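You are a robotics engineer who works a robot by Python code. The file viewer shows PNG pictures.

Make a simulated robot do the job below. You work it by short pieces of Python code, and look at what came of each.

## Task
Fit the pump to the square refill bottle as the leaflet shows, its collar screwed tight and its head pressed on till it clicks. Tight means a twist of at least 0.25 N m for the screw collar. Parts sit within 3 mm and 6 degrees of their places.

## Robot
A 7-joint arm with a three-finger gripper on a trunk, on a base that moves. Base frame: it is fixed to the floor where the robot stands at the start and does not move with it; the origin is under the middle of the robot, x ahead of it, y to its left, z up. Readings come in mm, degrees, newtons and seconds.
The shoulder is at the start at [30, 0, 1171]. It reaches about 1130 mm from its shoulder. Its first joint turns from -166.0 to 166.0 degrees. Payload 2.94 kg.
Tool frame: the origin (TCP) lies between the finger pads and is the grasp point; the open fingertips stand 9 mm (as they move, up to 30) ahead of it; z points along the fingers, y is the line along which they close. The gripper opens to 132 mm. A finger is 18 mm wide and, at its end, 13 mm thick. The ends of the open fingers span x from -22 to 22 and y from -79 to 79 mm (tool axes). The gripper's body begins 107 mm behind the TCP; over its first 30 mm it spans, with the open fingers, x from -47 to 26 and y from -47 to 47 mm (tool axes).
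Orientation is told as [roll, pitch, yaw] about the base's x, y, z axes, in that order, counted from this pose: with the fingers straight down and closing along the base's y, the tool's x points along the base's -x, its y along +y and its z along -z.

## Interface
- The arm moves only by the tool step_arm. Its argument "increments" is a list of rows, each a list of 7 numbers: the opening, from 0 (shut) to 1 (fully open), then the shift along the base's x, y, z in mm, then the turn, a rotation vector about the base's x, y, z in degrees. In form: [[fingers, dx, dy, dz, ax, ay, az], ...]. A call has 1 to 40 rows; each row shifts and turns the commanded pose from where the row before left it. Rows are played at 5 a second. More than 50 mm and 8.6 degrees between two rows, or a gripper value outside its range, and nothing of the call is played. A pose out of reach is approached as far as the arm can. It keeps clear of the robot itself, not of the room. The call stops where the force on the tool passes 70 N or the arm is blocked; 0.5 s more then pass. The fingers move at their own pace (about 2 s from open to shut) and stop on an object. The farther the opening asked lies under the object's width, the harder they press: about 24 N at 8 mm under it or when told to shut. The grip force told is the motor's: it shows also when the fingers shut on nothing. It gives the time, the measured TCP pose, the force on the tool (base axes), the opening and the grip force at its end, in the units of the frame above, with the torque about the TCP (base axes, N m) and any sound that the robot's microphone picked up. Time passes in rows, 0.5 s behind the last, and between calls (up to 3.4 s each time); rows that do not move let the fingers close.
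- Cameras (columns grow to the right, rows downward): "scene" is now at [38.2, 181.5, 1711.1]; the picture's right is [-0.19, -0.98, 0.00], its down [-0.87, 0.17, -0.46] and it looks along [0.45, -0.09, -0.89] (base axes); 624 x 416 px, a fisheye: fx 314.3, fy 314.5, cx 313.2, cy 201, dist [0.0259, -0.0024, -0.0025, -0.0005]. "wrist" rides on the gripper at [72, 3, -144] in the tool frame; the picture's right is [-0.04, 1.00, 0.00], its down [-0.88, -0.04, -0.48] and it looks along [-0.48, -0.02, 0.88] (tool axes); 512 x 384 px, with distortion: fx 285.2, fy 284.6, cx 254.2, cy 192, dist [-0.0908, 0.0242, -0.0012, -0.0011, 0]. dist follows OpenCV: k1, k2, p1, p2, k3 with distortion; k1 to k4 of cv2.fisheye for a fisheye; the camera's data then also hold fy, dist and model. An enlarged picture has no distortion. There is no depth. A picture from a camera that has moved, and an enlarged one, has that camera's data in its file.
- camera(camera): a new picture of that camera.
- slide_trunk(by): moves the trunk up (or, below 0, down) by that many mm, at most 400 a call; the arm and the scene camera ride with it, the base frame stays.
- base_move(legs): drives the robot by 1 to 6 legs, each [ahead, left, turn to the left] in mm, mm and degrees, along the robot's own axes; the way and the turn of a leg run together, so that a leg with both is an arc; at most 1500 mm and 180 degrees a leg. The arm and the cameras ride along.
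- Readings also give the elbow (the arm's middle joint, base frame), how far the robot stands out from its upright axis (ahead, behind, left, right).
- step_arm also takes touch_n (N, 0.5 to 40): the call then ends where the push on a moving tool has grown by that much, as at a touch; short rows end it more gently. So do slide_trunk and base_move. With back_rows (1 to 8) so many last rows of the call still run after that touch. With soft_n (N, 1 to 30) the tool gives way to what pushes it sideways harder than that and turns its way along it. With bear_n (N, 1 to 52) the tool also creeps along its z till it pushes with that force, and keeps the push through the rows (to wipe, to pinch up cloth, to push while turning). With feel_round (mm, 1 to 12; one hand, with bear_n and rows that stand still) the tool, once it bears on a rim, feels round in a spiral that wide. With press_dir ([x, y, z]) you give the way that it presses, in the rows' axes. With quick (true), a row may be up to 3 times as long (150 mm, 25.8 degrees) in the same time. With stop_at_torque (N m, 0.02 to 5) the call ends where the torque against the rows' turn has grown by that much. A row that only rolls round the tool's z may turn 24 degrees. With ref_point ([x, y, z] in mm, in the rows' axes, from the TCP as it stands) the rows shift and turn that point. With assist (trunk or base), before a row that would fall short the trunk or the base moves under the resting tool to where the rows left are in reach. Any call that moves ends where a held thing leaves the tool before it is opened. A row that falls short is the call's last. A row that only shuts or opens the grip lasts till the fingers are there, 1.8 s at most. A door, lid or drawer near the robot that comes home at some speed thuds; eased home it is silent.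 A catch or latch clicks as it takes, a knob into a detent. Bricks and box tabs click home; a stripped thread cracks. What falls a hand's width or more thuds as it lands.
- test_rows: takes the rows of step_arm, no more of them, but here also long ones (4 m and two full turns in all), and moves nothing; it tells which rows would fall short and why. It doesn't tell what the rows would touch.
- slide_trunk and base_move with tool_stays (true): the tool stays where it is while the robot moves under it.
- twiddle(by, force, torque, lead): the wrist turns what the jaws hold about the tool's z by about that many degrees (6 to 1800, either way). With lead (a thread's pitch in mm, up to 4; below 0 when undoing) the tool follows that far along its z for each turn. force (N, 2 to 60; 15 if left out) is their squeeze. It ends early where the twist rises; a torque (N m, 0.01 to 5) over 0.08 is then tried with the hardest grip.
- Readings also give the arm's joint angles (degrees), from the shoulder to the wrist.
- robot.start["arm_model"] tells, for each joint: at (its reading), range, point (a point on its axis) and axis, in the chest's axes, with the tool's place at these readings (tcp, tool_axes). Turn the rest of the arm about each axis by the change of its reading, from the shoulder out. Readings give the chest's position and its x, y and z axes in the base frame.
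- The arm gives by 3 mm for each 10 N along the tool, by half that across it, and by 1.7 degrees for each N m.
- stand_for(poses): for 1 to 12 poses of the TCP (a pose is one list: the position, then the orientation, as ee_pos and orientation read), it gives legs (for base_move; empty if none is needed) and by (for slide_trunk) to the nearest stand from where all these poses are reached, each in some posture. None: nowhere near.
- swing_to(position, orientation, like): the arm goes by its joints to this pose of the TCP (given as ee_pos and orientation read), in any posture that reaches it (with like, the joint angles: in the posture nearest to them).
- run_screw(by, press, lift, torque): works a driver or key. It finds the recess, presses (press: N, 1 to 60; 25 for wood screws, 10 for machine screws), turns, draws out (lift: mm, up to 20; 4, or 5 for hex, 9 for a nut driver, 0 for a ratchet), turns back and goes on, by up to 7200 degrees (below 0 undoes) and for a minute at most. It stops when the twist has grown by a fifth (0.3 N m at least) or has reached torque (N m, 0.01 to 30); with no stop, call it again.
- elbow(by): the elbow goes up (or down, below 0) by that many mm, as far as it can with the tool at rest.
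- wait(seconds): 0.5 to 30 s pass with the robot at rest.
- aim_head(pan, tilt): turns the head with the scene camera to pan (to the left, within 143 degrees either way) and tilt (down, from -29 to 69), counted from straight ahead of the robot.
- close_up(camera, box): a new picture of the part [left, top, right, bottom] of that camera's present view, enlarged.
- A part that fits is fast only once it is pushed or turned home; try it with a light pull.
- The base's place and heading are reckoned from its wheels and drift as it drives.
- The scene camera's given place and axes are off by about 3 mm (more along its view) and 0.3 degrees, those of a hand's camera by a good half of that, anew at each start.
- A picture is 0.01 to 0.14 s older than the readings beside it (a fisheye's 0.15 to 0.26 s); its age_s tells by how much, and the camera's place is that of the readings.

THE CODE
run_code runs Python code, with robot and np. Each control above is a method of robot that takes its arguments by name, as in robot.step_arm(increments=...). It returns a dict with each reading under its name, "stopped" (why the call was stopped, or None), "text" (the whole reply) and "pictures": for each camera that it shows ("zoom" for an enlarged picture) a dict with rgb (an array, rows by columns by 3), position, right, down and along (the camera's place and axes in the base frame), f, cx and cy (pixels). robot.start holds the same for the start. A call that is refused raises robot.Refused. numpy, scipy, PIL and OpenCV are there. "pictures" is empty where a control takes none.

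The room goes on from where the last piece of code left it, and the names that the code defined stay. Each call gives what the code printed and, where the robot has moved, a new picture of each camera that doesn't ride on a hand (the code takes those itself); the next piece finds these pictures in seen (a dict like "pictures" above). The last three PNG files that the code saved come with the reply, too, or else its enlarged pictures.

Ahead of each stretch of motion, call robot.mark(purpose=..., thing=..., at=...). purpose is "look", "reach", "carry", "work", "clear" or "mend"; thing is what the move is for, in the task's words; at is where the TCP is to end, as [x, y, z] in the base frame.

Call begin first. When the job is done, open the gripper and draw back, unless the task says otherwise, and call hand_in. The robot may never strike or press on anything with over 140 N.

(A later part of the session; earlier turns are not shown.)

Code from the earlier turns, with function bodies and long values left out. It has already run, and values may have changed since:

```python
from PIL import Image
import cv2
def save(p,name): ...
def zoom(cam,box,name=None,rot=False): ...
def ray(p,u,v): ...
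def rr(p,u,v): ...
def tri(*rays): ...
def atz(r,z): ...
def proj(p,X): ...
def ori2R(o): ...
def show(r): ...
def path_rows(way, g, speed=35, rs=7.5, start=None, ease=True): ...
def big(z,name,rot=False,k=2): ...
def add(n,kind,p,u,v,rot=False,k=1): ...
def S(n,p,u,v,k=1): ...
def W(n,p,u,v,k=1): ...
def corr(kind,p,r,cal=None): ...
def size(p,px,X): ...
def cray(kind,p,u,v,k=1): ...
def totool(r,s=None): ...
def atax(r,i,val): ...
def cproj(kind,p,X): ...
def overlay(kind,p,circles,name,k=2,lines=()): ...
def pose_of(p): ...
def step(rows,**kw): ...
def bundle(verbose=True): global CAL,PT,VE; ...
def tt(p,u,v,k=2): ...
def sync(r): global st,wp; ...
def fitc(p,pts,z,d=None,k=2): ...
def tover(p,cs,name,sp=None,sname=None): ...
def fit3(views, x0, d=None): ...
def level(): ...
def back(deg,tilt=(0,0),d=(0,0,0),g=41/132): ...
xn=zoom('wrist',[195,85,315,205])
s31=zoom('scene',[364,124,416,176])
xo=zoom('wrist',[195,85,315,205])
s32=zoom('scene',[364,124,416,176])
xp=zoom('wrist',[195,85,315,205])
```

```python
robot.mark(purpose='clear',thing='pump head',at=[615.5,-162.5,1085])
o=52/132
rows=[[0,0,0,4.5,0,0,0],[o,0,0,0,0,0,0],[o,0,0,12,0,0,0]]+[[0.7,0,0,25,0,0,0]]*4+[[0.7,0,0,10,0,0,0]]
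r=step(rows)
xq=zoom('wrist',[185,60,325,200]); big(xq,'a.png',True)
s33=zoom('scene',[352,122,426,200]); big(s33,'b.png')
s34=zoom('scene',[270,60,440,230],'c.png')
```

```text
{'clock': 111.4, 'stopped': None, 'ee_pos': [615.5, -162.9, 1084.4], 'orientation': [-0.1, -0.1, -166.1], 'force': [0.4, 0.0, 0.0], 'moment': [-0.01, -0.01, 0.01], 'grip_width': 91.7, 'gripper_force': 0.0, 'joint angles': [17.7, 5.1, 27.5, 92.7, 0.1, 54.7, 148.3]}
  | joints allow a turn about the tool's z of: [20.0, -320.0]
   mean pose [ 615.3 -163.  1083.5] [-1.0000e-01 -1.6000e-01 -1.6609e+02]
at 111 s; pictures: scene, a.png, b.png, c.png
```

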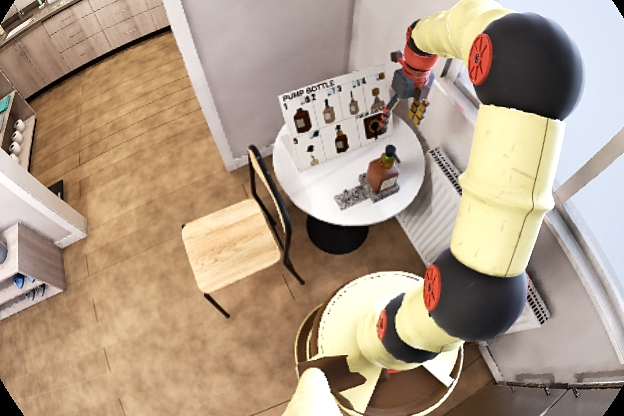

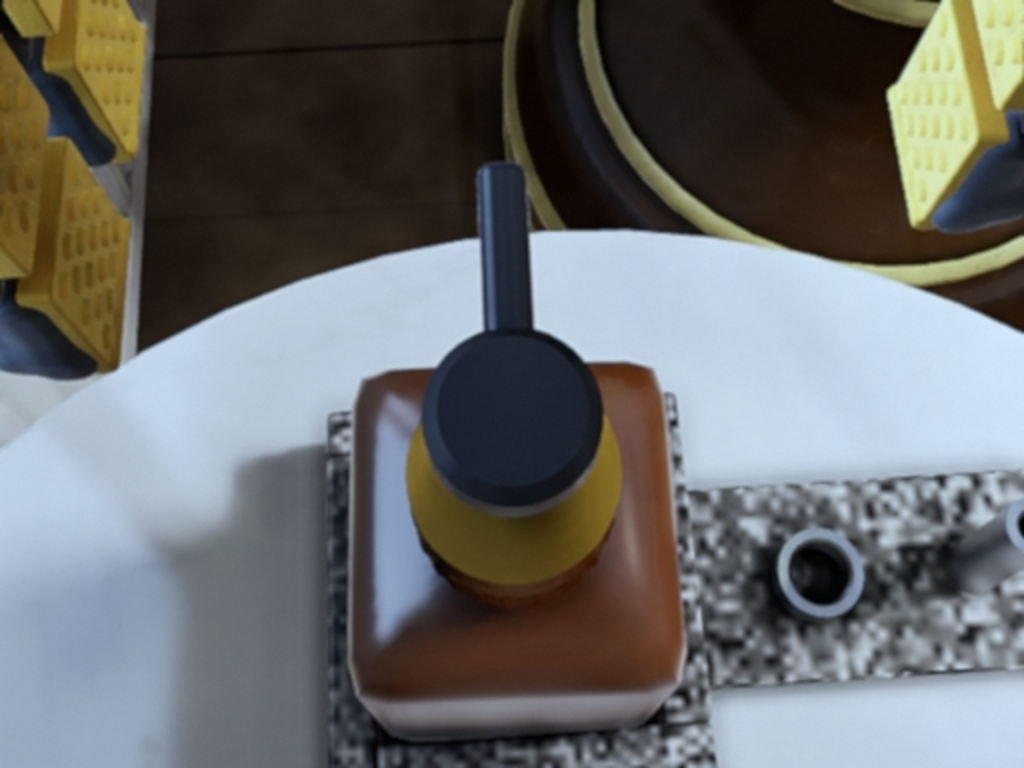

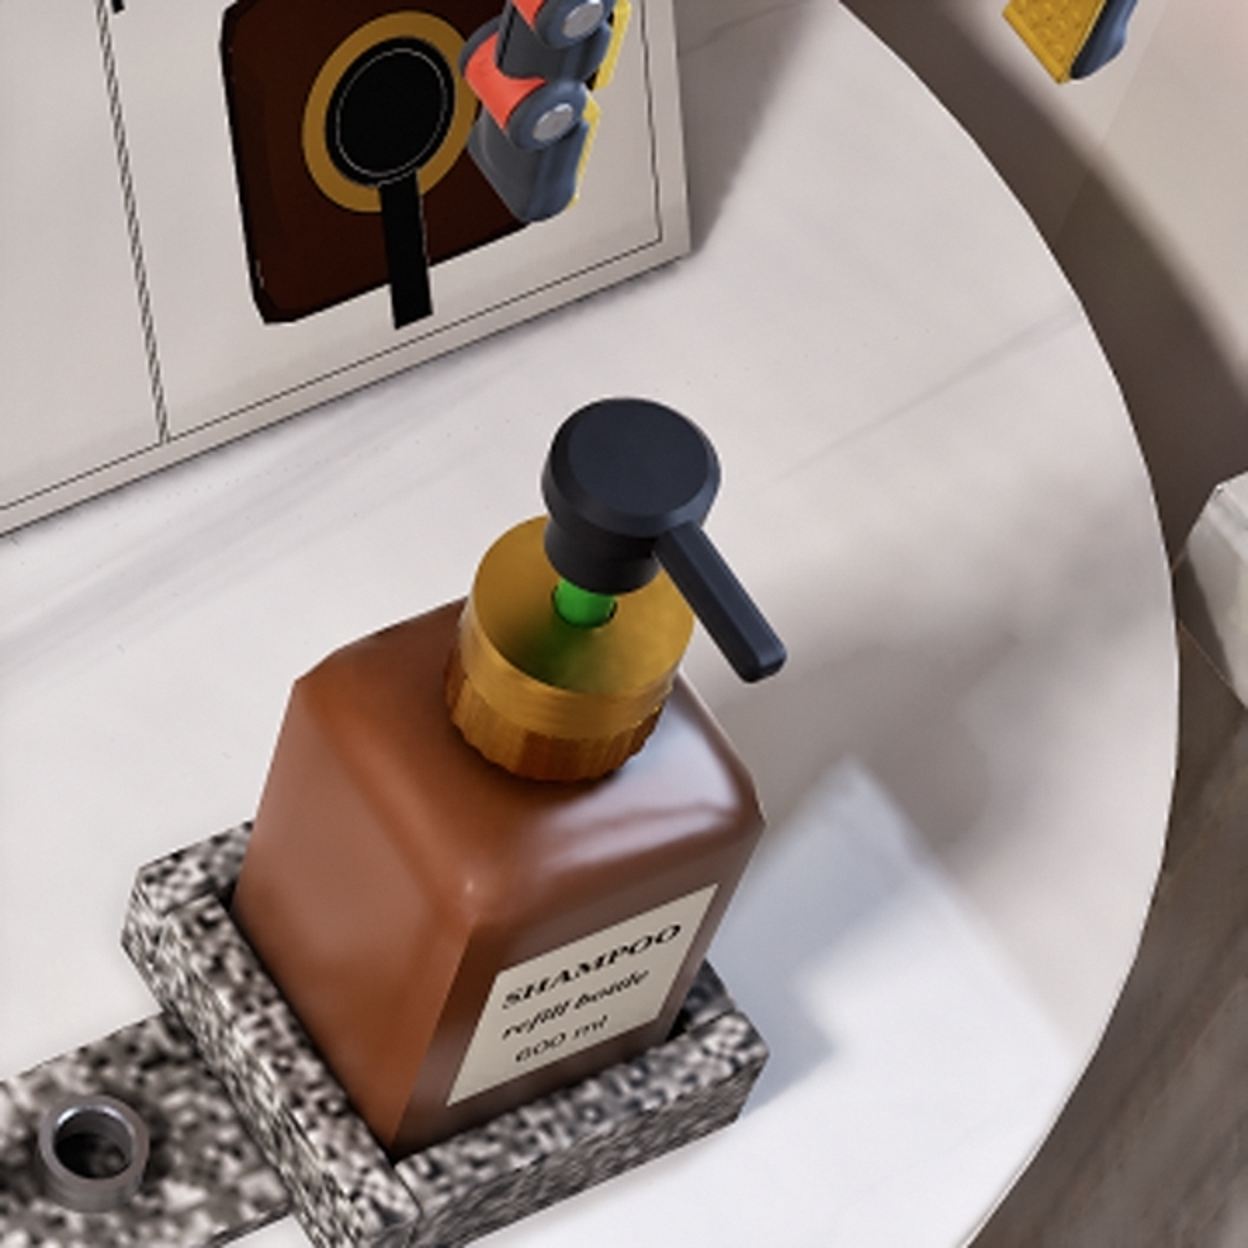

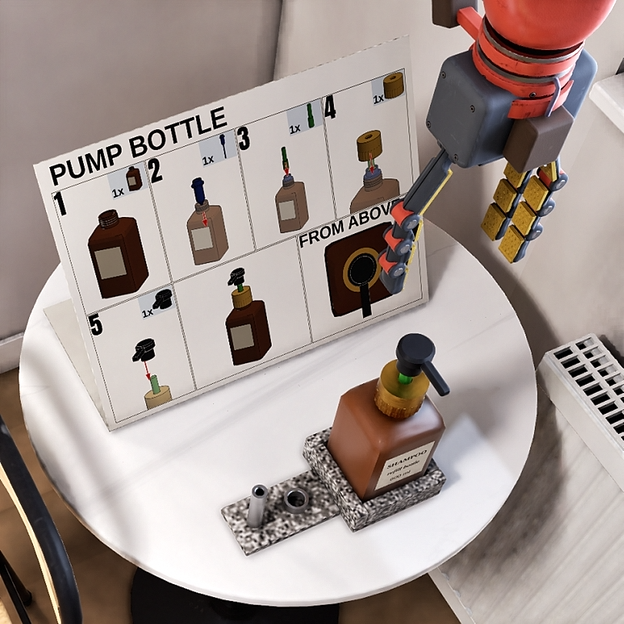

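```python
def ang(a,b,z): A=atz(cray('w',xq,*a,2),z);B=atz(cray('w',xq,*b,2),z);return np.degrees(np.arctan2(*(B-A)[[1,0]]))
print('spout',ang((500,166),(512,408),949),'sides',ang((353,410),(348,660),840),ang((664,398),(686,650),840))
Hh=tri(cray('w',xq,512,408,2),cray('s',s33,634,457,2))
Cc=fit3([('w',xq,[(405,480),(623,478),(514,584),(440,554),(592,551)]),('s',s33,[(468,595),(580,693),(505,665),(650,677),(510,528)])],[615,-163,897]);print(Hh,Cc)
# leaflet: rectify finished view
P0=PT['lb1'];ex=PT['lb2']-P0;ex/=np.linalg.norm(ex);ey=PT['lx']-P0;ey-=ex*(ey@ex);ey/=np.linalg.norm(ey)
sl=zoom('scene',[315,112,367,164])
src=np.float32([cproj('s',sl,P0+a*ex+b*ey) for a,b in [(0,135),(150,135),(150,0),(0,0)]])
Image.fromarray(cv2.warpPerspective(sl['rgb'],cv2.getPerspectiveTransform(src,np.float32([[0,0],[1050,0],[1050,945],[0,945]])),(1050,945),flags=cv2.INTER_CUBIC)).save('a.png')
```

```text
spout 14.20821627669481 sides 13.124637248410963 13.691230900674903
(array([ 614. , -162.6,  951.9]), [0.6, 0.6]) (array([ 613.97, -162.15,  902.11,   45.41]), np.float64(0.63))
at 111 s; pictures: a.png
```

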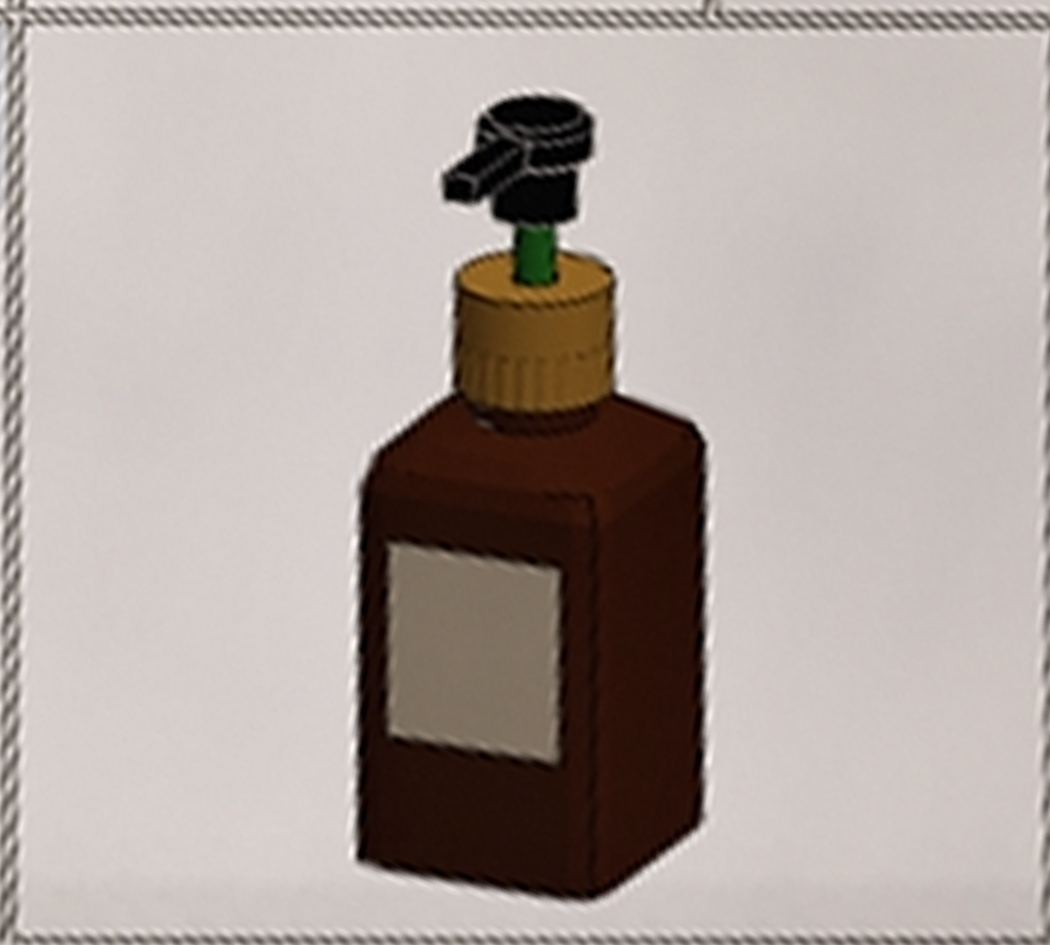

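Request:
hand_in()

```text
Handed in.
```

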